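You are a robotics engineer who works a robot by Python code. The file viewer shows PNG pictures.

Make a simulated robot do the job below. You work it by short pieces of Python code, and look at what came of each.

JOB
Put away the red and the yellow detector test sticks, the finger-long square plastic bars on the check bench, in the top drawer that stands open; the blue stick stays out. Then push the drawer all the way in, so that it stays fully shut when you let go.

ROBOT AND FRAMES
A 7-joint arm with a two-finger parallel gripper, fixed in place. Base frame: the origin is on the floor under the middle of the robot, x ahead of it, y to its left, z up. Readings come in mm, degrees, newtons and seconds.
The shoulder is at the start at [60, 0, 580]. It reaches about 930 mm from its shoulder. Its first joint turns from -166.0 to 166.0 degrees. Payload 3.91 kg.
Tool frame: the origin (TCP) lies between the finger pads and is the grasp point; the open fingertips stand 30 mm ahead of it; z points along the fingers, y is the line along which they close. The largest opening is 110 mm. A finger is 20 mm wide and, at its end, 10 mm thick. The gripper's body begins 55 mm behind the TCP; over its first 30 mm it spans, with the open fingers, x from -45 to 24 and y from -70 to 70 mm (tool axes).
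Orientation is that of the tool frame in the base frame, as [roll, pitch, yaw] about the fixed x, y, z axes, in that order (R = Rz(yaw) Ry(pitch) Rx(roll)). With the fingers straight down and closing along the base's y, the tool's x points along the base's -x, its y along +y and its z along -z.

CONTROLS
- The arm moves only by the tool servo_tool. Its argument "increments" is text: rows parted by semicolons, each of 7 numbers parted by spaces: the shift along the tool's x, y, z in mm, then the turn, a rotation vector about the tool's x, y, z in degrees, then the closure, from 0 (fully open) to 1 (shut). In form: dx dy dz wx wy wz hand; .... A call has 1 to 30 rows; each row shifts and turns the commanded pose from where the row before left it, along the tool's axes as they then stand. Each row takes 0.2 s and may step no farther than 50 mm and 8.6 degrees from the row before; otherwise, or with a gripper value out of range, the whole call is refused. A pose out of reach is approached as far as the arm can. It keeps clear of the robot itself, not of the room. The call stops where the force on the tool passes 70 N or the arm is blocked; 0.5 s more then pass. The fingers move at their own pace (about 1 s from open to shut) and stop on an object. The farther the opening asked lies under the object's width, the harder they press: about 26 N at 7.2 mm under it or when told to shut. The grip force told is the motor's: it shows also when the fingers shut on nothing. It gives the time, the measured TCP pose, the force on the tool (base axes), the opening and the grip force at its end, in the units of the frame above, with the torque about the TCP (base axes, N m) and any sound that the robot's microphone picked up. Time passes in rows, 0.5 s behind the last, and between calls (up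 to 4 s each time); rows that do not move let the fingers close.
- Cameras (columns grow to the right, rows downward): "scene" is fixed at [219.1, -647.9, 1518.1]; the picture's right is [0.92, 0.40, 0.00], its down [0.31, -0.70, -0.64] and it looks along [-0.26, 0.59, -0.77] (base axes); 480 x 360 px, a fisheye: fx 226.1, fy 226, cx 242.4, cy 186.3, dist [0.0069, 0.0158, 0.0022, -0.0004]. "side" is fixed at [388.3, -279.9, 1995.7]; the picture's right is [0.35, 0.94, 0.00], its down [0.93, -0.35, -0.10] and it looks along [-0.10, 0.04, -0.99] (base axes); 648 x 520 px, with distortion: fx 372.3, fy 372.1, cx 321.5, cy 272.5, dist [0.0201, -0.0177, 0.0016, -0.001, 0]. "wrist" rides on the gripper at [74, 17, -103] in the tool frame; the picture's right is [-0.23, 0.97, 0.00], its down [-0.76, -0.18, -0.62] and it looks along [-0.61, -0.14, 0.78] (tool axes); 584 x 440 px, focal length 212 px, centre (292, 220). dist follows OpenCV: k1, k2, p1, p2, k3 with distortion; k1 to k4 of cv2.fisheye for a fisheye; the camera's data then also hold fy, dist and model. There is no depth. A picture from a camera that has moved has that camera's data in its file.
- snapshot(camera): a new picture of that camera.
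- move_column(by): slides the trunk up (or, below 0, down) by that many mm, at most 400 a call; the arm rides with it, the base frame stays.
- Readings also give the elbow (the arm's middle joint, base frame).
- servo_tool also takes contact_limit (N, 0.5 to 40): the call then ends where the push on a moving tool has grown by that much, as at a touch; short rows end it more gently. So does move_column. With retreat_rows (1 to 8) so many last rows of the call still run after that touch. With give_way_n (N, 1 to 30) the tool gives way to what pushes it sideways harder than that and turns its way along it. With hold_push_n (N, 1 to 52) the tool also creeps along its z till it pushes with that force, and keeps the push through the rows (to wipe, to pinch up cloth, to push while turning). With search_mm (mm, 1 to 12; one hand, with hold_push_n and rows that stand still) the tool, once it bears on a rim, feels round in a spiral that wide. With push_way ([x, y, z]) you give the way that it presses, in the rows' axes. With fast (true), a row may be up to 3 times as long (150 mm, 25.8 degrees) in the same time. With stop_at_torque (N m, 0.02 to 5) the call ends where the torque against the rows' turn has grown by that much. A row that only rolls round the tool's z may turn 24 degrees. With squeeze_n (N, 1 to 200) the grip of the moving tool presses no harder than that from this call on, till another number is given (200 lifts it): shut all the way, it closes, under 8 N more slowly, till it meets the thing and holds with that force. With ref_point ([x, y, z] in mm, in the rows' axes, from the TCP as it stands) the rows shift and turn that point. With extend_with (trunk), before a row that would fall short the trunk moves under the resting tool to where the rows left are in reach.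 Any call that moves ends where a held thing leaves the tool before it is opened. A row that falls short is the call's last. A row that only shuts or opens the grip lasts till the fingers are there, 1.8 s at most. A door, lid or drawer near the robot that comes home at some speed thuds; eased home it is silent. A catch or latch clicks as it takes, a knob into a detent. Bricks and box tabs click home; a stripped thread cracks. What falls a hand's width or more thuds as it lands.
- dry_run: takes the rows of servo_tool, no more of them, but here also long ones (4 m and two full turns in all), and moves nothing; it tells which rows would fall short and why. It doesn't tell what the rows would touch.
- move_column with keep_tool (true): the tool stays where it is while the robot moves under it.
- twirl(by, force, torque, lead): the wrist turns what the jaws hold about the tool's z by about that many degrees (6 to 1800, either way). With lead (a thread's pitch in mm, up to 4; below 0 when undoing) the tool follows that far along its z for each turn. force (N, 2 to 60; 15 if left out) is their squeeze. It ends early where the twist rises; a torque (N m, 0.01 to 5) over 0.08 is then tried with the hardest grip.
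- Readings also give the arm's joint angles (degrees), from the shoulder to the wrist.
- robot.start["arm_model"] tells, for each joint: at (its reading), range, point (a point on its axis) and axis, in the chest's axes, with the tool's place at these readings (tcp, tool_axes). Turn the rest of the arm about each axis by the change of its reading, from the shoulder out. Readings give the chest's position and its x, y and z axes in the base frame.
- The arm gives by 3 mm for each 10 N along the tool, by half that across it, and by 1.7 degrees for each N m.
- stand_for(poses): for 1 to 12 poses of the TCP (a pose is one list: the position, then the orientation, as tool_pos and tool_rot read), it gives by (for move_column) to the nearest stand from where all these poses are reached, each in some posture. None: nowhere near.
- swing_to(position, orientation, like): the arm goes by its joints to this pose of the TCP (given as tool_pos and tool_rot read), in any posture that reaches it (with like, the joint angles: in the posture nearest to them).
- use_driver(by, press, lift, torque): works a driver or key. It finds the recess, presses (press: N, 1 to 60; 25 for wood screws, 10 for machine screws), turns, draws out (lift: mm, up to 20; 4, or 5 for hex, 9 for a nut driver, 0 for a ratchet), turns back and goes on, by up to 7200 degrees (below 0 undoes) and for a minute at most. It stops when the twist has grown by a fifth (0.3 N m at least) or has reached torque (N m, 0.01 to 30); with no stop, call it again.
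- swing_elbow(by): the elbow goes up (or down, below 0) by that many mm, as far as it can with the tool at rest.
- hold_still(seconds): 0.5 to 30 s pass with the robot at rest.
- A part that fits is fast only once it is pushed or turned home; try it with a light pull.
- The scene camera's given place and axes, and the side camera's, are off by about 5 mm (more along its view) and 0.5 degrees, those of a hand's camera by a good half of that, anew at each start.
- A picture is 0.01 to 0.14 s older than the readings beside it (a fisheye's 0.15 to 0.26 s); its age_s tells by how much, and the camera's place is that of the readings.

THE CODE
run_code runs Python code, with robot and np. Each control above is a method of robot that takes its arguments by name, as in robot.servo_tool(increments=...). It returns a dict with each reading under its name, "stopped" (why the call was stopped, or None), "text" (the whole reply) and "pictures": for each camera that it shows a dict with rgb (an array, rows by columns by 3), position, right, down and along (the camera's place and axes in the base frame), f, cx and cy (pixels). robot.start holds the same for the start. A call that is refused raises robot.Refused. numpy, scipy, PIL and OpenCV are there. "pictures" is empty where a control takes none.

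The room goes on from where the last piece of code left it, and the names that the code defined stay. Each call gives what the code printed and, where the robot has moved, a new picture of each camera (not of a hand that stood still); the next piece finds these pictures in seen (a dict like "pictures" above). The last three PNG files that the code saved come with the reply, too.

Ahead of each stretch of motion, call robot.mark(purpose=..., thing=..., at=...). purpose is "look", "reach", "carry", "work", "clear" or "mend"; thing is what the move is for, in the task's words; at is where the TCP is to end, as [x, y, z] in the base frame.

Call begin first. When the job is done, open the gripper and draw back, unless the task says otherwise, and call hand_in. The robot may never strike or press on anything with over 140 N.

Request:
begin()

```text
The code runs in /workdir/runs/start0.
clock: 0.0
tool_pos: [332.5, -55.1, 831.8]
tool_rot: [-180.0, 0.1, -180.0]
force: [-0.1, 0.3, -0.6]
ft_torque: [0.01, 0.0, -0.03]
gripper_width: 109.9
grip_force: 0.0
joint angles: [29.3, -15.4, 12.6, 97.0, 3.4, 98.0, -16.7]
elbow: [8.7, 37.7, 952.3]
trunk travel left (down, up): [-135.0, 55.0]
chest position: [-0.3, -0.1, 579.6]
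chest axes: [[1.0, 0.0, -0.0003], [0.0, 1.0, -0.001], [0.0003, 0.001, 1.0]]
at 0 s; pictures: scene, wrist, side
```

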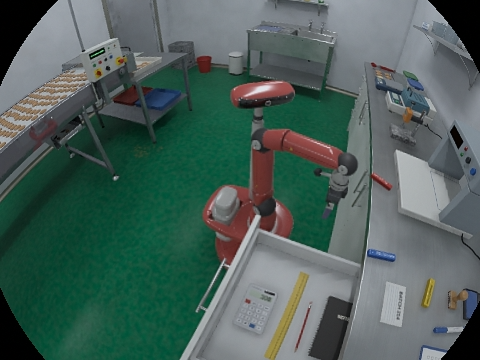

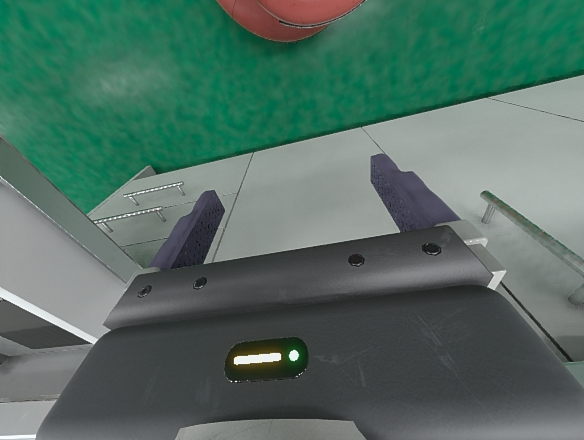

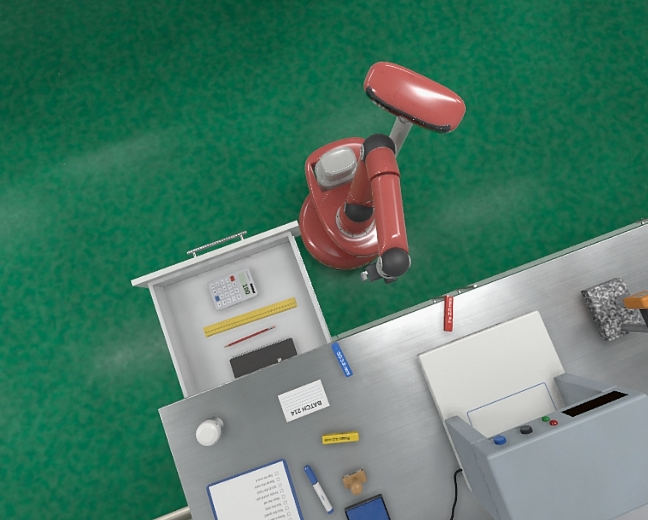

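```python
import numpy as np, cv2
from PIL import Image
S=robot.start
print(S.keys())
for k,v in S['pictures'].items():
    print(k,{a:b for a,b in v.items() if a!='rgb'})
print(S['arm_model'])
def crop(p,box,s,name):
    im=Image.fromarray(p['rgb']).crop(box)
    im=im.resize((im.width*s,im.height*s),Image.BICUBIC); im.save(name)
P=S['pictures']
crop(P['side'],(120,200,380,520),4,'a.png')
crop(P['side'],(300,240,560,520),4,'b.png')
crop(P['scene'],(170,130,480,360),4,'c.png')
```

```text
dict_keys(['stopped', 'text', 'clock', 'tool_pos', 'tool_rot', 'force', 'ft_torque', 'gripper_width', 'grip_force', 'joint angles', 'elbow', 'trunk travel left (down, up)', 'chest position', 'chest axes', 'pictures', 'arm_model'])
scene {'position': array([ 219.1, -647.9, 1518.1]), 'right': array([0.9159, 0.4015, 0.    ]), 'down': array([ 0.3071, -0.7006, -0.644 ]), 'along': array([-0.2586,  0.5898, -0.765 ]), 'f': 226.1, 'cx': 242.4, 'cy': 186.3, 'fy': 226.0, 'dist': array([ 0.0069,  0.0158,  0.0022, -0.0004]), 'model': 'fisheye', 'age_s': 0.203}
wrist {'position': array([257.9, -38.4, 933.8]), 'right': array([ 0.228 ,  0.9737, -0.0012]), 'down': array([ 0.7625, -0.1778,  0.6221]), 'along': array([ 0.6055, -0.1427, -0.7829]), 'f': 212.1, 'cx': 292.0, 'cy': 220.0, 'age_s': 0.044}
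side {'position': array([ 388.3, -279.9, 1995.7]), 'right': array([0.3503, 0.9366, 0.    ]), 'down': array([ 0.9315, -0.3484, -0.1044]), 'along': array([-0.0978,  0.0366, -0.9945]), 'f': 372.3, 'cx': 321.5, 'cy': 272.5, 'fy': 372.1, 'dist': array([ 0.0201, -0.0177,  0.0016, -0.001 ,  0.    ]), 'model': 'radial', 'age_s': 0.035}
{'at': [29.34, -15.4, 12.61, 97.02, 3.35, 98.01, -16.7], 'range': [[-164.0, 164.0], [-84.0, 118.0], [-147.0, 147.0], [2.0, 147.0], [-164.0, 164.0], [-115.0, 115.0], [-172.0, 172.0]], 'point': [[59.9, -0.4, -167.3], [59.8, -0.6, 0.2], [33.8, 13.9, 108.5], [8.3, 37.4, 371.1], [108.7, 9.6, 424.1], [331.6, -57.3, 456.8], [331.6, -57.3, 386.8]], 'axis': [[0.0003, 0.001, -1.0], [0.49, 0.8717, 0.0011], [-0.2318, 0.1291, 0.9642], [0.2947, 0.9539, -0.0569], [0.9484, -0.2847, 0.1393], [0.2873, 0.9578, 0.001], [0.0003, 0.001, -1.0]], 'slides': [False, False, False, False, False, False, False], 'tcp': [331.7, -57.1, 251.8], 'tool_axes': [[-1.0, 0.0, -0.0003], [0.0, 1.0, 0.001], [0.0003, 0.001, -1.0]]}
at 0 s; pictures: a.png, b.png, c.png
```

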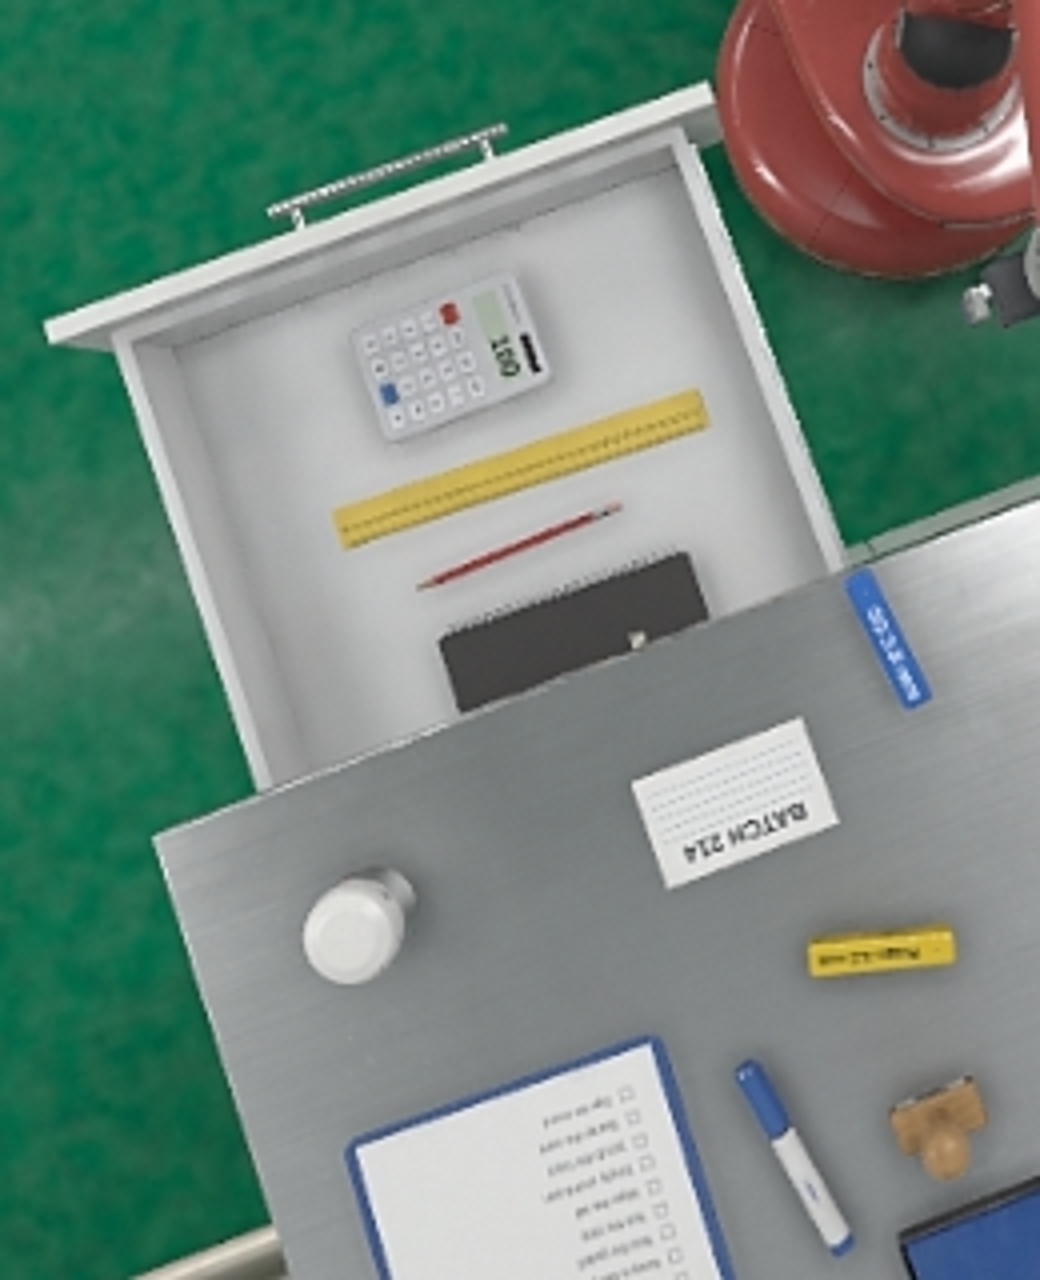

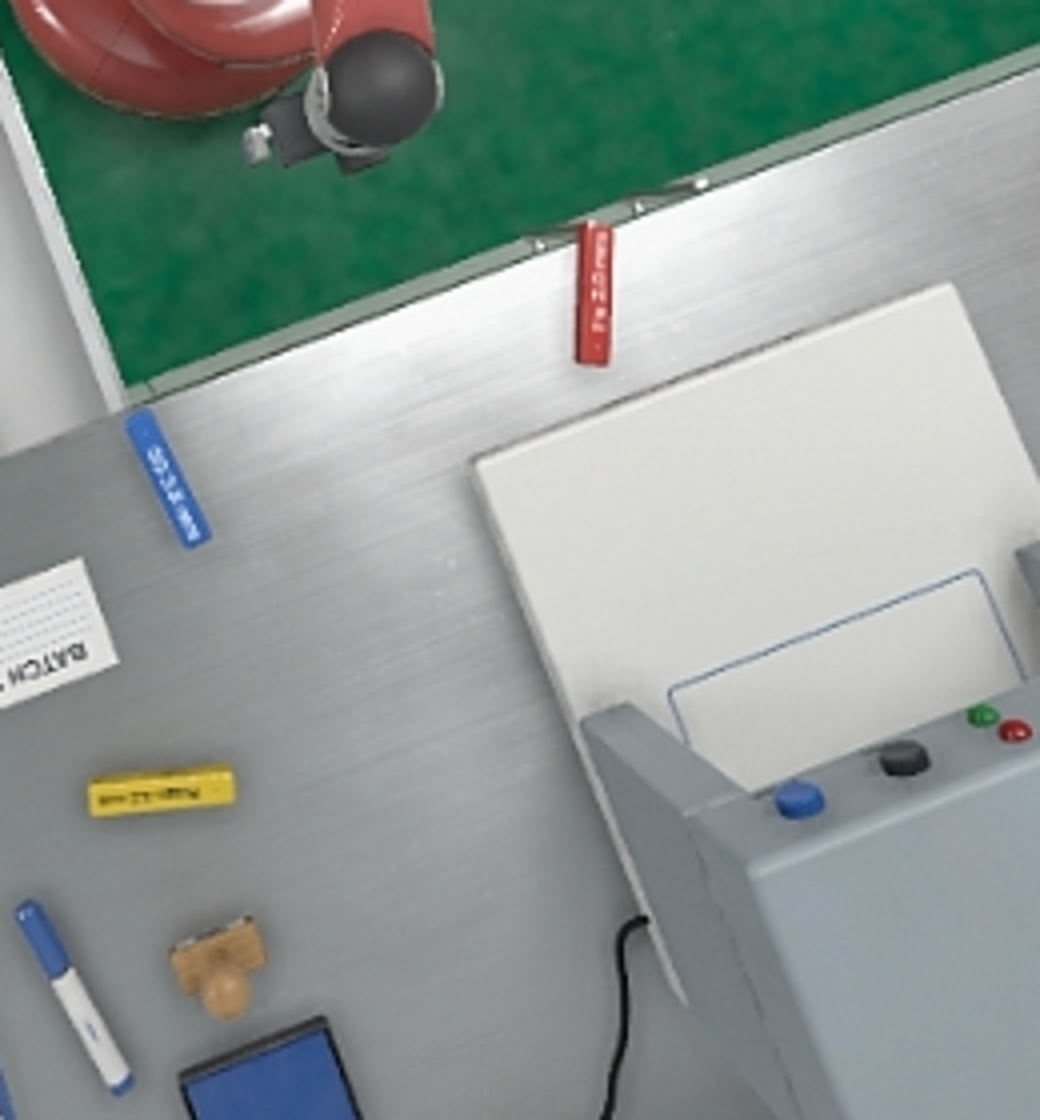

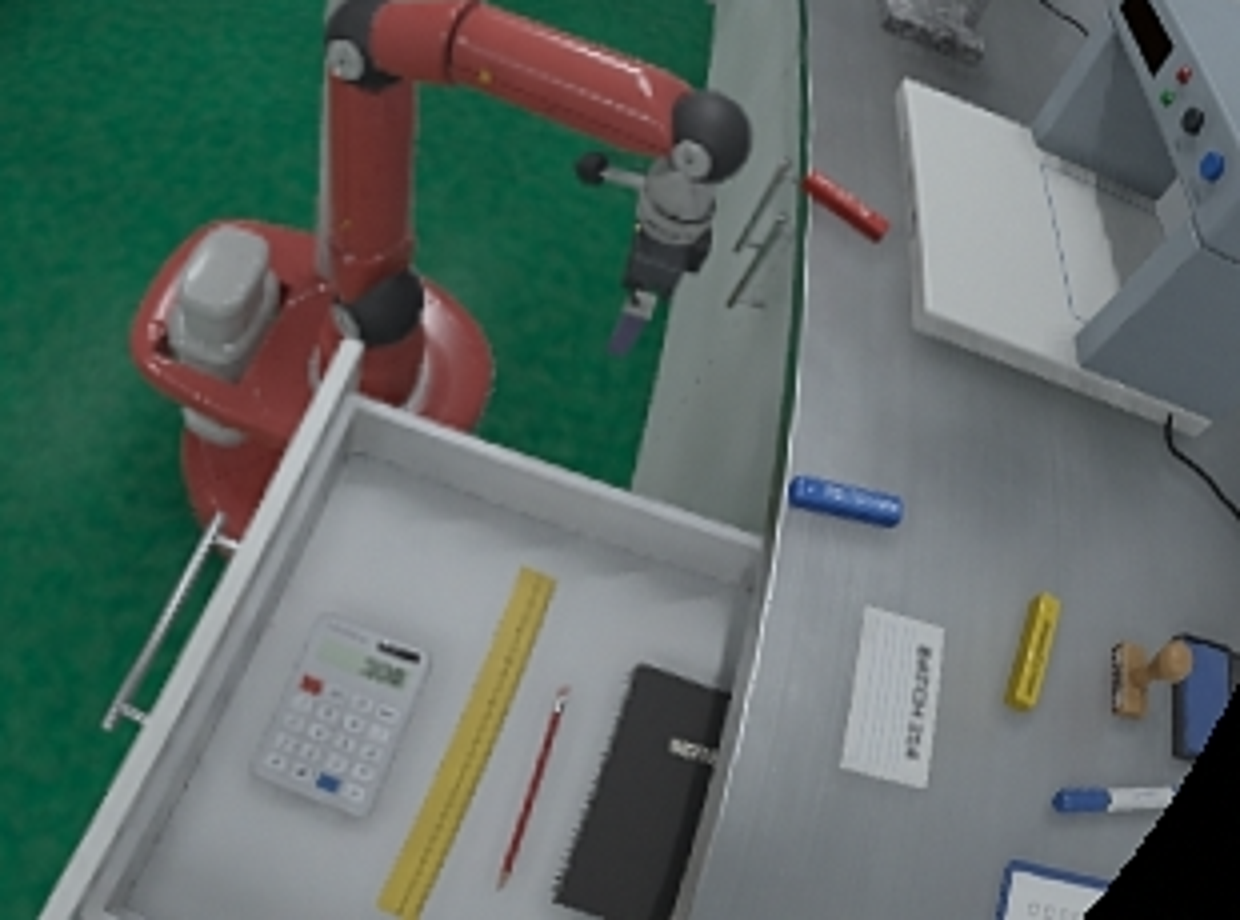

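```python
def ray(p,uv):
    K=np.array([[p['f'],0,p['cx']],[0,p.get('fy',p['f']),p['cy']],[0,0,1.]])
    pt=np.array([[uv]],float)
    if p.get('model')=='fisheye': n=cv2.fisheye.undistortPoints(pt,K,np.array(p['dist'],float))[0,0]
    elif 'dist' in p: n=cv2.undistortPoints(pt,K,np.array(p['dist'],float))[0,0]
    else: n=np.array([(uv[0]-p['cx'])/p['f'],(uv[1]-p['cy'])/p['f']])
    d=n[0]*np.array(p['right'])+n[1]*np.array(p['down'])+np.array(p['along'])
    return np.array(p['position'],float),d/np.linalg.norm(d)
def proj(p,X):
    X=np.atleast_2d(np.array(X,float))-p['position']
    c=np.stack([X@p['right'],X@p['down'],X@p['along']],1)
    K=np.array([[p['f'],0,p['cx']],[0,p.get('fy',p['f']),p['cy']],[0,0,1.]])
    if p.get('model')=='fisheye': return cv2.fisheye.projectPoints(c[None],np.zeros(3),np.zeros(3),K,np.array(p['dist'],float))[0][0]
    return cv2.projectPoints(c,np.zeros(3),np.zeros(3),K,np.array(p.get('dist',np.zeros(5)),float))[0][:,0]
def tri(*rs):
    A=np.zeros((3,3));b=np.zeros(3)
    for o,d in rs:
        M=np.eye(3)-np.outer(d,d);A+=M;b+=M@o
    X=np.linalg.solve(A,b)
    return X.round(1),[round(float(np.linalg.norm(np.cross(X-o,d))),1) for o,d in rs]
def onz(p,uv,z):
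    o,d=ray(p,uv);return (o+d*(z-o[2])/d[2]).round(1)
A=lambda u,v:(120+(u+.5)/4-.5,200+(v+.5)/4-.5)
B=lambda u,v:(300+(u+.5)/4-.5,240+(v+.5)/4-.5)
C=lambda u,v:(170+(u+.5)/4-.5,130+(v+.5)/4-.5)
sd,sc=P['side'],P['scene']
pairs={'card1':(A(802,717),C(868,606)),'card2':(A(838,822),C(944,627)),'card3':(A(669,888),C(926,787)),'card4':(A(632,781),C(840,767)),
'red_near':(B(598,224),C(812,175)),'red_far':(B(594,365),C(886,226)),
'yel_l':(A(955,945),C(1047,595)),'yel_r':(A(810,958),C(1022,698)),
'blue_n':(A(858,574),C(793,486)),'blue_f':(A(920,704),C(901,506)),
'ruler1':(A(699,389),C(523,567)),'ruler2':(A(709,427),C(557,580)),'ruler3':(A(332,511),C(378,907)),
'pencil_tip':(A(417,589),C(501,889)),'pencil_end':(A(622,507),C(566,687)),
'front_corner_out':(A(708,82),C(343,340)),'front_corner_in':(A(714,102),C(362,343)),
'handle_l':(A(506,128),C(221,514)),'handle_r':(A(268,212),C(107,727)),
'floor_corner':(A(674,165),C(350,455)),'calc_red':(A(450,314),C(311,685)),'calc_blue':(A(389,394),C(328,782)),
'plate1':(B(474,461),C(922,316)),'plate2':(B(953,283),C(904,79)),'bluebtn':(B(800,798),C(1213,165)),'redbtn':(B(1015,731),C(1185,74)),
'stamp':(A(946,1155),C(1172,660)),'note':(A(688,551),C(640,664)),'sidewall':(A(678,130),C(356,397))}
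for k,(a,c) in pairs.items(): print(k,*tri(ray(sd,a),ray(sc,c)))
```

```text
card1 [ 563.4 -349.1  912.3] [1.2, 1.2]
card2 [ 638.3 -349.5  912.6] [2.7, 2.7]
card3 [ 639.5 -476.3  908.9] [2.5, 2.5]
card4 [ 562.1 -476.3  909. ] [2.3, 2.3]
red_near [473.3  76.7 932. ] [0.3, 0.3]
red_far [560.4  36.6 934.4] [3.3, 3.3]
yel_l [ 740.5 -301.5  921.7] [3.3, 3.3]
yel_r [ 712.  -397.5  926.4] [3.5, 3.5]
blue_n [ 480.8 -275.7  924.3] [3.6, 3.6]
blue_f [ 579.  -266.4  929.6] [3.7, 3.7]
ruler1 [ 308.3 -345.1  770.6] [3.9, 3.9]
ruler2 [ 340.4 -347.7  773.5] [4.1, 4.1]
ruler3 [ 296.7 -656.7  770.8] [4.3, 4.3]
pencil_tip [ 380.  -612.1  771. ] [4.4, 4.4]
pencil_end [ 376.3 -436.   770.1] [4.3, 4.3]
front_corner_out [  97.  -253.2  879.9] [3.8, 3.8]
front_corner_in [ 114.5 -254.3  887.1] [4.3, 4.3]
handle_l [  59.9 -416.2  823. ] [5.0, 5.0]
handle_r [  60.5 -613.1  830.5] [4.7, 4.7]
floor_corner [ 127.6 -301.4  775.6] [2.8, 2.8]
calc_red [ 180.6 -512.2  791. ] [4.9, 4.9]
calc_blue [ 223.8 -579.4  787.1] [5.4, 5.4]
plate1 [593.  -68.9 938.8] [1.7, 1.7]
plate2 [594.9 288.1 947.1] [1.2, 1.2]
bluebtn [ 767.9  -22.3 1177.4] [0.1, 0.1]
redbtn [ 770.9   92.2 1189. ] [0.1, 0.1]
stamp [ 846.  -352.9  965.2] [3.4, 3.4]
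note [ 429.8 -398.   776.2] [2.4, 2.4]
sidewall [ 121.5 -287.8  858.4] [1.5, 1.5]
at 0 s; pictures: none, as the robot has not moved
```

```python
def avg(cam,n=6):
    ps=[robot.snapshot(camera=cam)['pictures'][cam] for _ in range(n)]
    p=dict(ps[-1]); p['rgb']=np.mean([q['rgb'].astype(float) for q in ps],0).round().astype(np.uint8); return p
sd0=avg('side'); sc0=avg('scene'); wr0=avg('wrist',3)
def mosaic(items,name,s=10,h=30):
    ims=[]
    for p,(u,v) in items:
        im=Image.fromarray(p['rgb']).crop((u-h,v-h,u+h,v+h)).resize((2*h*s,2*h*s),Image.BICUBIC); ims.append(np.array(im))
    Image.fromarray(np.hstack(ims)).save(name)
mosaic([(sd0,(340,438)),(sc0,(429,293))],'a.png')
mosaic([(sd0,(449,313)),(sc0,(381,181))],'b.png')
crop(wr0,(0,0,584,440),2,'c.png')
from scipy.spatial.transform import Rotation as Rot, Slerp
def Rtool(az,tilt=0):
    # az: azimuth of the tool's x (camera side) when upright; tilt>0: fingers lean toward az (camera on top)
    a=np.radians(az);t=np.radians(tilt)
    h=np.array([np.cos(a),np.sin(a),0]);up=np.array([0,0,1.])
    z=h*np.sin(t)-up*np.cos(t); x=h*np.cos(t)+up*np.sin(t)
    return np.stack([x,np.cross(z,x),z],1)
rpy=lambda R:Rot.from_matrix(R).as_euler('xyz',degrees=True)
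pose=lambda p,R:[float(v) for v in list(p)+list(rpy(R))]
print(robot.stand_for(poses=[pose([517,56,942],Rtool(156))])['text'])
print(robot.stand_for(poses=[pose([726,-350,942],Rtool(73))])['text'])
for t in (45,50,55,60):
    R=Rtool(-17,t); p=np.array([726,-350,921])-20*R[:,2]
    print(t,robot.stand_for(poses=[pose(p,R)])['text'])
```

```text
by: None
by: None
45 by: None
50 by: None
55 by: None
60 by: None
at 0 s; pictures: scene, wrist, side, a.png, b.png, c.png
```

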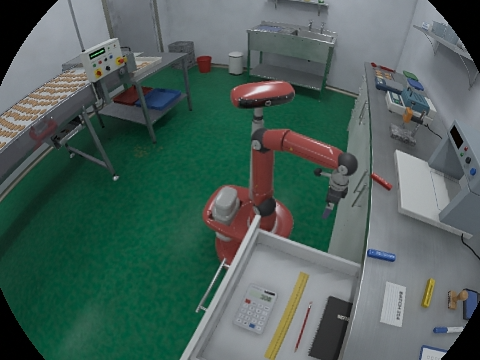

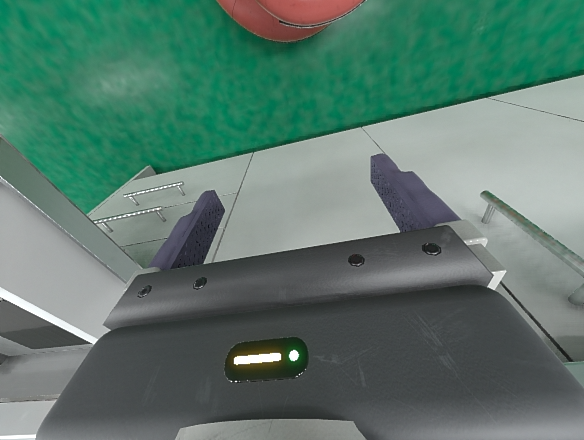

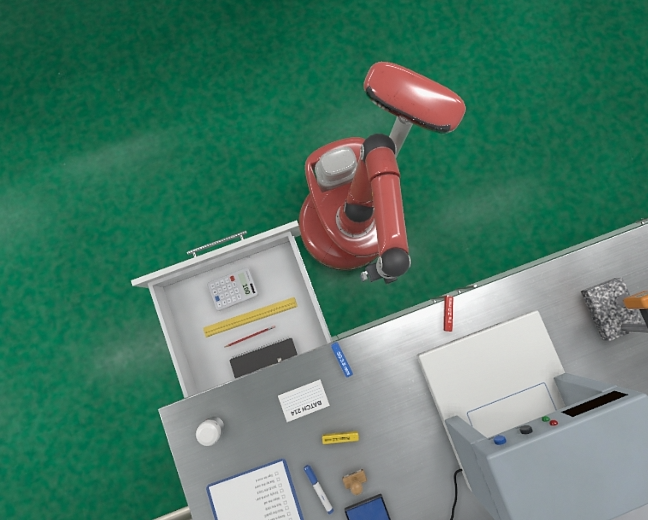

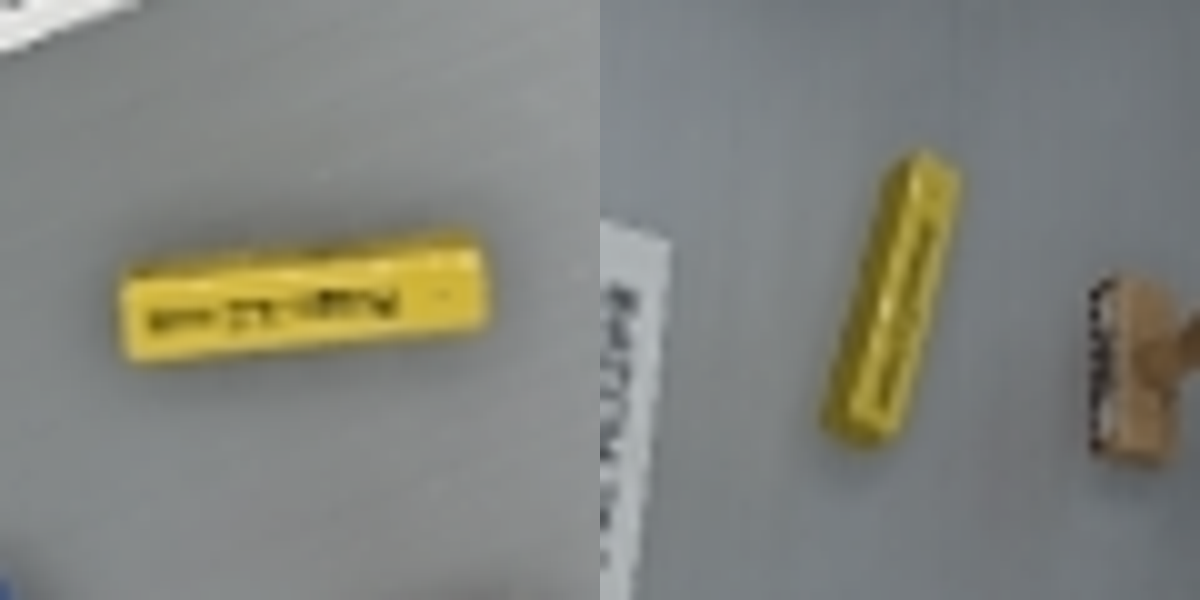

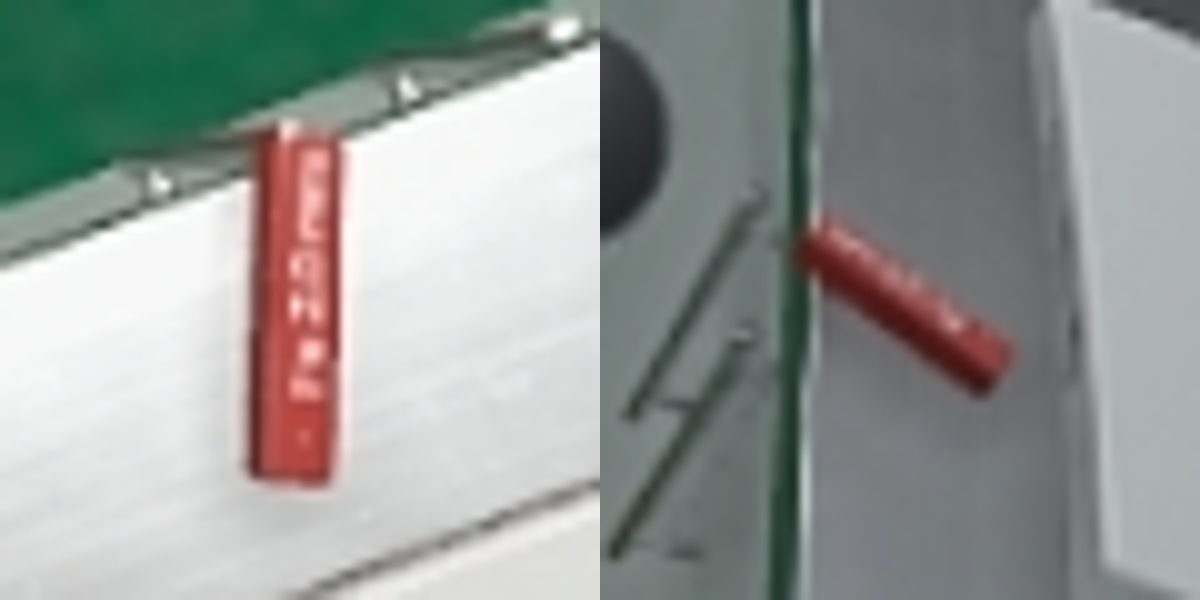

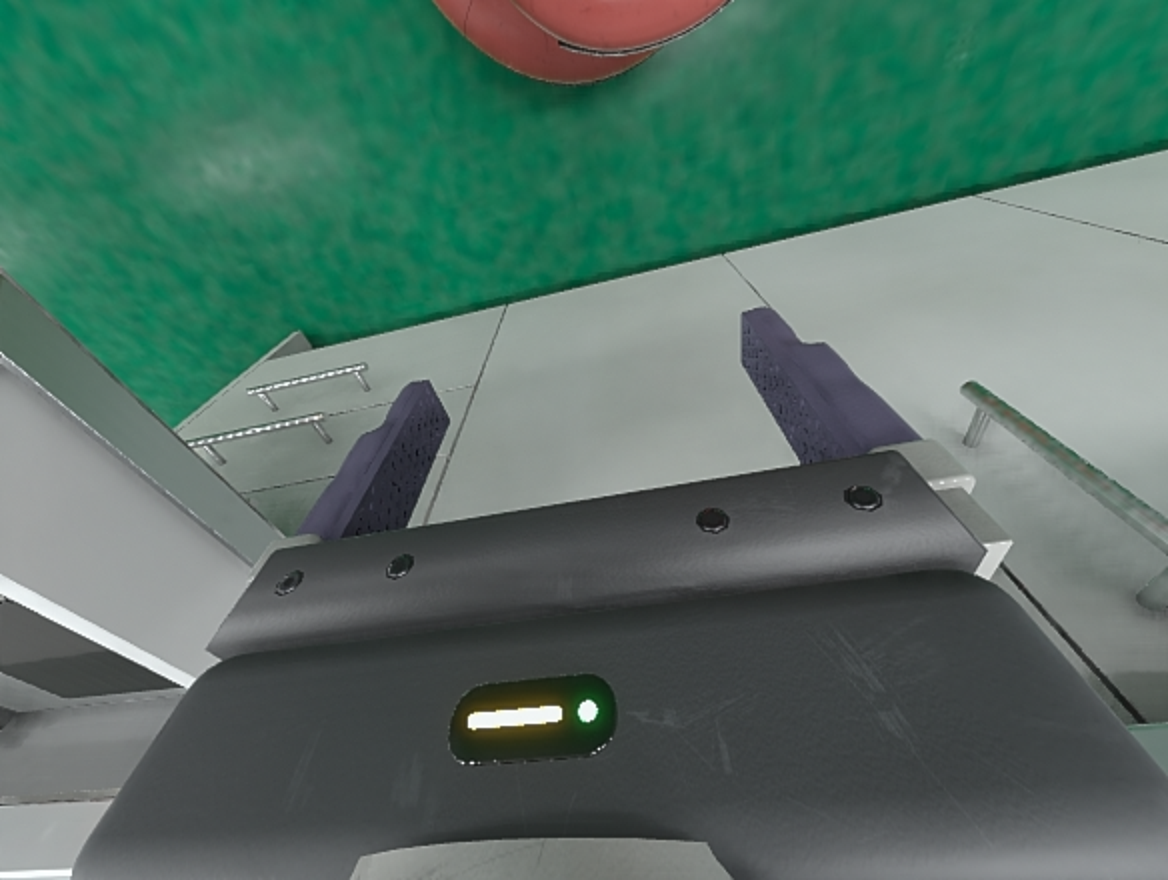

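```python
from scipy.optimize import least_squares
M=S['arm_model']; q0=np.array(M['at']); PT=np.array(M['point']); AX=np.array(M['axis']); AX/=np.linalg.norm(AX,axis=1)[:,None]; RG=np.array(M['range'])
def fk(q,cz=579.6):
    R=np.eye(3);t=np.zeros(3);pts=[]
    for i in range(7):
        pts.append(R@PT[i]+t)
        Ri=Rot.from_rotvec(AX[i]*np.radians(q[i]-q0[i])).as_matrix()
        t=t+R@(PT[i]-Ri@PT[i]);R=R@Ri
    off=np.array([0,0,cz])
    return R@np.array(M['tcp'])+t+off,R@np.array(M['tool_axes']).T,np.array(pts)+off
def ik(p,R,qi,cz=634,w=0.02):
    def f(q):
        a,b,_=fk(q,cz)
        return np.r_[a-p,3*np.degrees(Rot.from_matrix(b@R.T).as_rotvec()),w*(q-qi)]
    r=least_squares(f,np.clip(qi,RG[:,0]+.1,RG[:,1]-.1),bounds=(RG[:,0],RG[:,1]))
    return r.x,np.linalg.norm(r.fun[:6])
np.set_printoptions(precision=1,suppress=True,linewidth=160)
cur=S
def getpose(r): return np.array(r['tool_pos'],float),Rot.from_euler('xyz',r['tool_rot'],degrees=True).as_matrix()
def rows_from(p,R,seq):
    out=[]
    for p1,R1,h in seq:
        d=R.T@(np.array(p1)-p);w=np.degrees(Rot.from_matrix(R.T@R1).as_rotvec())
        out.append(' '.join('%.3f'%v for v in list(d)+list(w)+[h]));p=np.array(p1,float);R=R1
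    return '; '.join(out)
for t in (0,-5,-10,-15,-20,-30):
    R=Rtool(156,t); p=np.array([517,56,921])-20*R[:,2]
    print('red',t,*ik(p,R,q0),ik(p,R,q0,580)[1],robot.stand_for(poses=[pose(p,R)])['text'])
for az,sg in ((-17,1),(163,-1)):
  for t in (50,55,60,65,70,75):
    R=Rtool(az,sg*t); p=np.array([726,-350,921])-20*R[:,2]
    print('yel',az,t,*ik(p,R,np.array([30,40,0,40,0,60,150 if sg>0 else 0.])),robot.stand_for(poses=[pose(p,R)])['text'])
R=Rtool(163,-60); p=np.array([726,-350,921])-20*R[:,2]
print(robot.dry_run(increments=rows_from(*getpose(cur),[([340,-55,1000],Rtool(180,-20),0),(p,R,0)]))['text'])
```

```text
red 0 [  0.5  19.2  13.   48.1  -4.7 113.1  34. ] 0.024444475747186053 22.322263437267388 by: None
red -5 [  1.6  15.6  15.2  53.7  -7.4 107.1  34.5] 0.020206129294290637 11.060867236618487 by: None
red -10 [  3.   12.2  17.6  59.  -10.1 101.2  35.3] 0.017414505912883262 0.08721666294328541 by: None
red -15 [  4.9   9.   20.2  64.1 -12.6  95.5  36.3] 0.015672195075621297 0.026627340310469746 by: None
red -20 [  7.1   6.   23.   68.9 -14.9  89.8  37.4] 0.014791132014515712 0.021419950624985164 by: 0.0
red -30 [ 12.8   0.   29.   78.3 -19.3  78.5  40.2] 0.015234624541402002 0.01718657276797434 by: 0.0
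yel -17 50 [ 31.3  47.6   4.5  12.4   6.8  70.8 167.9] 1.2634447434467768 by: None
yel -17 55 [ 32.5  36.4   4.   36.7  10.8  53.4 164.4] 0.0023537643117643044 by: None
yel -17 60 [ 33.7  31.8   5.1  47.7  13.9  42.5 161. ] 0.00868959474012923 by: None
yel -17 65 [ 35.7  28.8   7.6  55.7  17.2  33.  156.9] 0.013216676437012057 by: None
yel -17 70 [ 39.2  26.9  12.6  62.2  20.6  24.1 151.9] 0.018745558612358052 by: 0.0
yel -17 75 [ 46.   26.3  22.5  67.5  21.8  15.3 147.2] 0.027899732439680334 by: 0.0
yel 163 50 [ 31.6  47.6   6.2  12.4   5.2  70.8 -11.9] 1.2054692816568477 by: None
yel 163 55 [ 34.3  36.5   8.6  36.8   6.8  53.2 -14.3] 0.005282179113898297 by: None
yel 163 60 [ 36.5  32.   11.   47.7   8.7  42.2 -16.6] 0.012077313251688081 by: None
yel 163 65 [ 39.5  29.1  14.7  55.7  10.5  32.5 -19.5] 0.01763963671244903 by: None
yel 163 70 [ 44.1  27.6  20.9  62.2  11.2  23.4 -22.2] 0.02408323555746979 by: 0.0
yel 163 75 [ 51.   27.5  31.1  67.5   7.9  14.6 -22.5] 0.031197438599765173 by: 0.0
every row is in reach
at 0 s; pictures: scene, wrist, side
```

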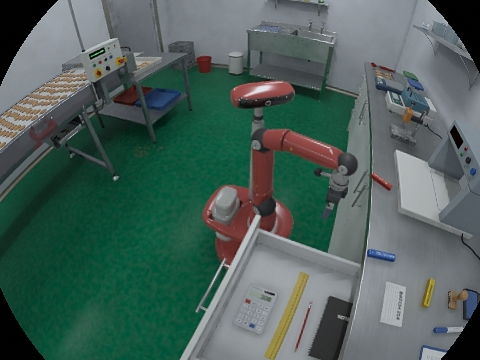

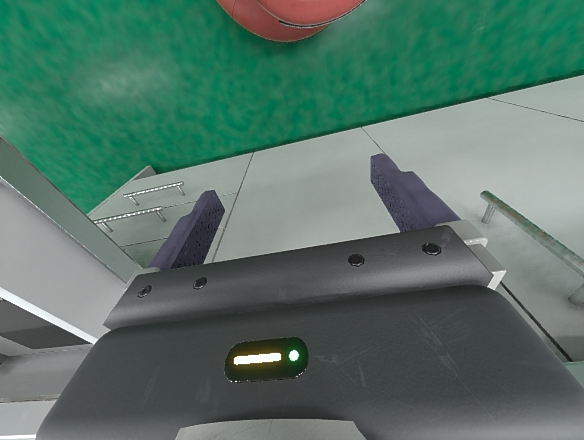

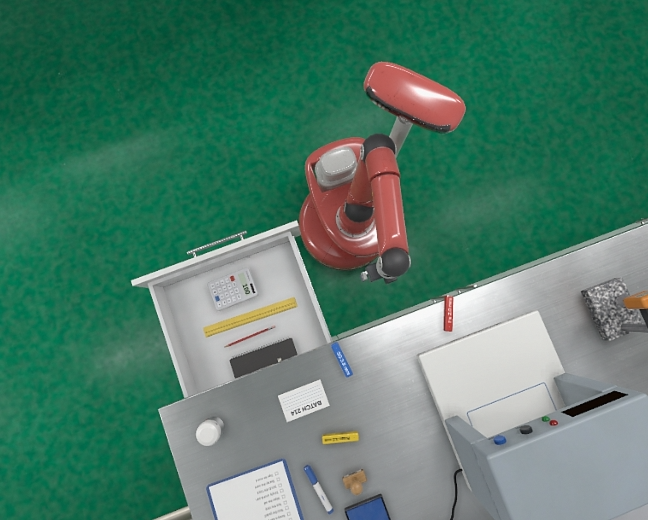

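```python
for t in (0,-5,-10,-15):
    R=Rtool(156,t); p=np.array([517,56,921])-20*R[:,2]
    print('red',t,robot.dry_run(increments=rows_from(*getpose(cur),[([380,-30,980],Rtool(170,-15),0),(p+[0,0,45],R,0),(p,R,0)]))['text'])
for t in (0,30,40,45,50,55):
    R=Rtool(163,-t); p=np.array([726,-350,921])-20*R[:,2]
    print('yel',t,robot.dry_run(increments=rows_from(*getpose(cur),[([340,-55,1000],Rtool(180,-20),0),(p,R,0)]))['text'])
D=lambda c,u,v:(c[0]-30+(u+.5)/10-.5,c[1]-30+(v+.5)/10-.5)
for z in (920,930):
    y=[onz(sd0,D((340,438),*uv),z) for uv in ((120,280),(126,364),(490,328),(484,245))];print('yellow',y,np.linalg.norm(y[1]-y[2]),np.linalg.norm(y[0]-y[1]))
    y=[onz(sd0,D((449,313),*uv),z) for uv in ((278,122),(345,128),(335,488),(265,484))];print('red',y,np.linalg.norm(y[1]-y[2]),np.linalg.norm(y[0]-y[1]))
print('calc',[onz(sd0,A(*uv),785) for uv in ((350,325),(515,270),(552,380),(388,443))])
print('floor',[onz(sd0,A(*uv),770) for uv in ((674,165),(175,348),(310,765))])
print('walls',[onz(sd0,A(*uv),860) for uv in ((668,133),(686,128),(828,575),(845,568),(128,338),(275,788))])
print('bench edge',[onz(sd0,uv,909) for uv in (A(155,838),A(845,572),B(560,248),B(1039,62))])
print('front',[onz(sd0,A(*uv),883) for uv in ((708,82),(714,102),(45,322),(52,343))])
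```

```text
red 0 would fall short: row 2, 3 (row 2: joint 6 at its end (1 is at the shoulder); short by 114.0 mm and 14.0 degrees; the last pose is in reach with the trunk moved by 50.0 mm; with extend_with the robot looks for a place from which the rows are in reach)
red -5 would fall short: row 2, 3 (row 2: joint 6 at its end (1 is at the shoulder); short by 101.0 mm and 11.0 degrees; the last pose is in reach with the trunk moved by 50.0 mm; with extend_with the robot looks for a place from which the rows are in reach)
red -10 would fall short: row 2 (row 2: joint 6 at its end (1 is at the shoulder); short by 77.0 mm and 8.0 degrees; another posture of the arm reaches the last pose; with extend_with the robot looks for a place from which the rows are in reach)
red -15 would fall short: row 2 (row 2: joint 6 at its end (1 is at the shoulder); short by 45.0 mm and 3.0 degrees; another posture of the arm reaches the last pose; with extend_with the robot looks for a place from which the rows are in reach)
yel 0 would fall short: row 2 (row 2: joint 6 at its end (1 is at the shoulder); short by 340.0 mm and 19.0 degrees; no clear posture reaches the last pose from here; with extend_with the robot looks for a place from which the rows are in reach)
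yel 30 would fall short: row 2 (row 2: the arm is stretched; short by 217.0 mm and 9.0 degrees; no clear posture reaches the last pose from here; with extend_with the robot looks for a place from which the rows are in reach)
yel 40 would fall short: row 2 (row 2: the arm is stretched; short by 164.0 mm and 9.0 degrees; no clear posture reaches the last pose from here; with extend_with the robot looks for a place from which the rows are in reach)
yel 45 would fall short: row 2 (row 2: the arm is stretched; short by 127.0 mm and 8.0 degrees; no clear posture reaches the last pose from here; with extend_with the robot looks for a place from which the rows are in reach)
yel 50 would fall short: row 2 (row 2: the arm is stretched; short by 88.0 mm and 6.0 degrees; no clear posture reaches the last pose from here; it does with the tool turned by [-9.0, -29.0, 0.0] degrees about the base axes; with extend_with the robot looks for a place from which the rows are in reach)
yel 55 would fall short: row 2 (row 2: the arm is stretched; short by 42.0 mm and 3.0 degrees; the last pose is in reach with the trunk moved by 50.0 mm; with extend_with the robot looks for a place from which the rows are in reach)
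yellow [array([ 707.2, -398.8,  920. ]), array([ 728.5, -405. ,  920. ]), array([ 754.9, -307.5,  920. ]), array([ 733.9, -301.2,  920. ])] 101.01094000156617 22.18400324558212
red [array([468.9,  74.3, 920. ]), array([477.2,  91.7, 920. ]), array([570.8,  49.4, 920. ]), array([562.9,  31.2, 920. ])] 102.71440989461992 19.27822605946928
yellow [array([ 704.3, -397.7,  930. ]), array([ 725.4, -403.8,  930. ]), array([ 751.5, -307.3,  930. ]), array([ 730.7, -301. ,  930. ])] 99.967294651801 21.964061555186035
red [array([468.1,  71.1, 930. ]), array([476.4,  88.3, 930. ]), array([569.1,  46.4, 930. ]), array([561.2,  28.3, 930. ])] 101.72954339816928 19.097905644337008
calc [array([ 164.4, -593.4,  785. ]), array([ 168.8, -453.1,  785. ]), array([ 264.2, -454.8,  785. ]), array([ 265.7, -595.3,  785. ])]
floor [array([ 129.2, -301.9,  770. ]), array([ 129.3, -737.2,  770. ]), array([ 484.2, -738.8,  770. ])]
walls [array([ 122.9, -296.1,  860. ]), array([ 124.1, -281.6,  860. ]), array([ 482.5, -298.6,  860. ]), array([ 482.2, -284.9,  860. ]), array([ 128.5, -734.5,  860. ]), array([ 483.6, -734.2,  860. ])]
bench edge [array([ 482.1, -803.7,  909. ]), array([ 480.8, -285.7,  909. ]), array([481.3,  52. , 909. ]), array([477.7, 433.4, 909. ])]
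front [array([ 101.8, -253.7,  883. ]), array([ 118. , -254.7,  883. ]), array([ 100.7, -779.2,  883. ]), array([ 117.6, -779.1,  883. ])]
at 0 s; pictures: scene, wrist, side
```

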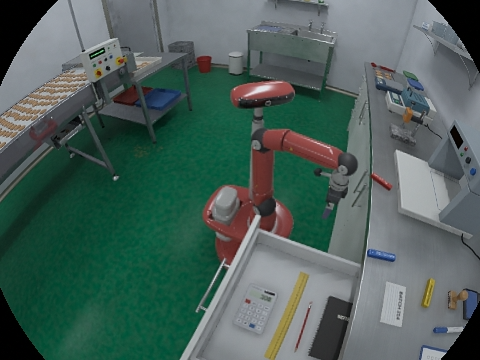

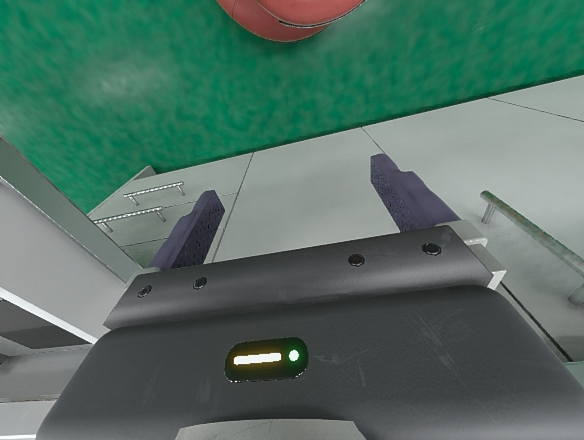

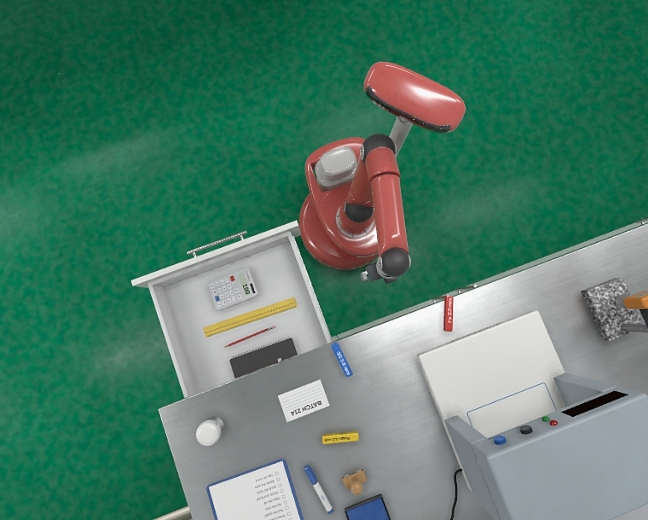

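```python
from scipy.interpolate import PchipInterpolator, CubicSpline
def plan(wps,step=38,ang=7.0,nmin=4,ease=True):
    # wps rows: x y z az tilt hand ; smooth curve through them
    W=np.array(wps,float)
    def cost(a,b): return max(np.linalg.norm(a[:3]-b[:3])/step,np.degrees(Rot.from_matrix(Rtool(*a[3:5]).T@Rtool(*b[3:5])).magnitude())/ang,1e-6)
    s=np.r_[0,np.cumsum([cost(a,b) for a,b in zip(W[:-1],W[1:])])]
    f=PchipInterpolator(s,W); u=np.linspace(0,s[-1],300);F=f(u)
    L=np.r_[0,np.cumsum([cost(a,b) for a,b in zip(F[:-1],F[1:])])]
    n=nmin
    while True:
        v=np.array([min(1,(i+1)/3,(n-i)/3) if ease else 1 for i in range(n)])
        if v.sum()>=L[-1]:break
        n+=1
    G=f(np.interp(np.cumsum(v)/v.sum()*L[-1],L,u))
    return [(g[:3],Rtool(g[3],g[4]),float(np.clip(g[5],0,1))) for g in G]
def check(seq,q,cz,every=2):
    q=np.array(q,float)
    for i,(p,R,h) in enumerate(seq):
        q,e=ik(p,R,q,cz);pts=fk(q,cz)[2]
        if i%every==0 or i==len(seq)-1 or e>1: print(i,p,'q',q,'err %.1f'%e,'elbow',pts[3],'wrist',pts[5])
    return q
def go(seq,**kw):
    global cur
    cur=robot.servo_tool(increments=rows_from(*getpose(cur),seq),**kw)
    print(cur['text']);p,R=getpose(cur)
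    print('off aim',p-seq[-1][0],np.degrees(Rot.from_matrix(R@seq[-1][1].T).as_rotvec()))
    return cur
def dry(seq):
    t=robot.dry_run(increments=rows_from(*getpose(cur),seq))['text'];print(len(seq),t);return t.startswith('every row is in reach')
pre_red=[492,70,985,155.5,-22,0.45]
robot.mark(purpose='reach',thing='red detector test stick',at=pre_red[:3])
cur=robot.move_column(by=53);print(cur['text'])
seq=plan([list(cur['tool_pos'])+[180,0,0],[395,0,962,168,-15,0.25],pre_red])
check(seq,cur['joint angles'],cur['chest position'][2])
if dry(seq): go(seq)
```

```text
clock: 1.2
tool_pos: [331.7, -55.2, 883.8]
tool_rot: [-180.0, 0.1, -180.0]
force: [-0.5, 0.5, 0.3]
ft_torque: [0.0, 0.01, 0.0]
gripper_width: 109.9
grip_force: 0.0
joint angles: [29.3, -15.4, 12.6, 97.0, 3.3, 98.0, -16.8]
elbow: [8.4, 37.2, 1004.6]
trunk travel left (down, up): [-188.0, 2.0]
chest position: [0.9, -0.2, 632.2]
chest axes: [[1.0, 0.0, -0.0003], [0.0, 1.0, -0.0011], [0.0003, 0.0011, 1.0]]
0 [336.3 -50.7 893.2] q [ 29.3 -15.5  13.4  95.5   4.   98.  -14.6] err 0.0 elbow [   7.8   38.2 1003.1] wrist [ 330.2  -50.5 1098.1]
2 [363.8 -25.8 936.2] q [ 29.3 -14.4  17.4  87.3   5.1  96.9  -4.3] err 0.0 elbow [  14.7   37.3 1004.1] wrist [ 329.9  -21.8 1138.4]
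4 [409.9  11.7 968.4] q [28.2 -9.5 26.2 77.9  0.5 94.4 12.7] err 0.0 elbow [  42.7   27.2 1007.4] wrist [ 352.7   26.2 1164.7]
6 [463.9  50.8 983. ] q [ 21.8   0.4  35.3  67.1 -12.1  95.   31.9] err 0.0 elbow [  99.2    6.9 1006.6] wrist [ 395.4   77.4 1174.4]
8 [492.  70. 985.] q [ 15.5   7.   37.8  60.5 -20.2  97.6  40.4] err 0.0 elbow [ 138.8    1.2 1000.4] wrist [ 422.   101.9 1175. ]
9 every row is in reach
clock: 4.1
tool_pos: [493.3, 68.5, 986.6]
tool_rot: [-179.8, 22.0, 155.6]
force: [-0.2, -1.2, 0.4]
ft_torque: [-0.02, 0.01, 0.01]
gripper_width: 62.1
grip_force: 0.0
joint angles: [17.3, 7.0, 39.4, 60.2, -20.3, 98.0, 40.0]
elbow: [139.4, -2.9, 1001.5]
joints allow a turn about the tool's z of: [130.0, -230.0]
trunk travel left (down, up): [-188.0, 2.0]
chest position: [0.1, 0.9, 632.9]
chest axes: [[1.0, 0.0, -0.0013], [0.0, 1.0, -0.0013], [0.0013, 0.0013, 1.0]]
off aim [ 1.3 -1.5  1.6] [-0.2  0.1  0. ]
at 4 s; pictures: scene, wrist, side
```

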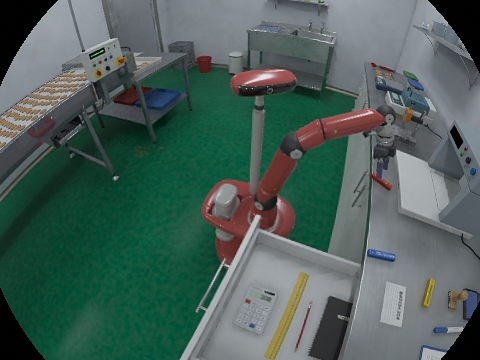

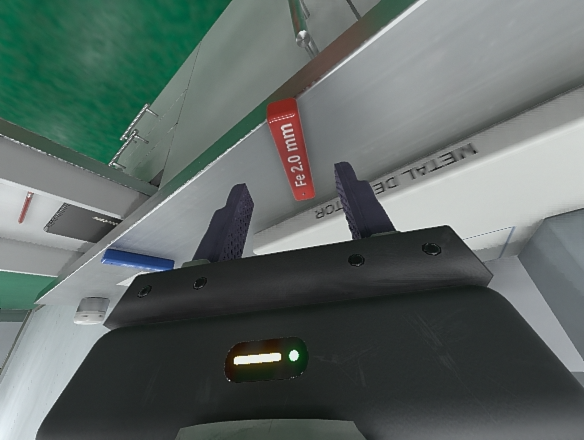

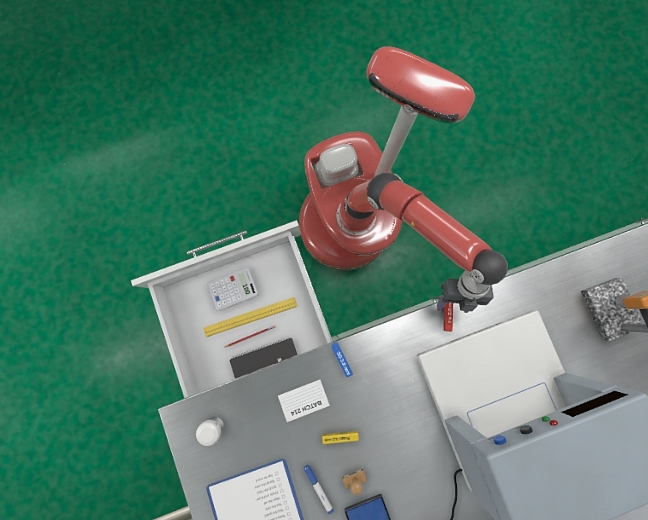

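```python
wr1=avg('wrist',4); sd1=avg('side',4); sc1=avg('scene',4); cur1=cur
crop(wr1,(200,80,380,220),7,'a.png')
crop(wr1,(0,90,200,330),5,'b.png')
p,R=getpose(cur)
for x in (-10,10):
  for y in (-31,31): print(x,y,proj(wr1,p+R@[x,y,30]))
print(proj(wr1,[[468.1,71.1,930],[476.4,88.3,930],[569.1,46.4,930],[561.2,28.3,930]]))
```

```text
-10 -31 [[258.  206.8]]
-10 31 [[339.6 190.6]]
10 -31 [[248.7 184.2]]
10 31 [[336.7 165.2]]
[[267.5 121.8]
 [296.6 115.1]
 [315.8 202.2]
 [297.4 205.9]]
at 4 s; pictures: a.png, b.png
```

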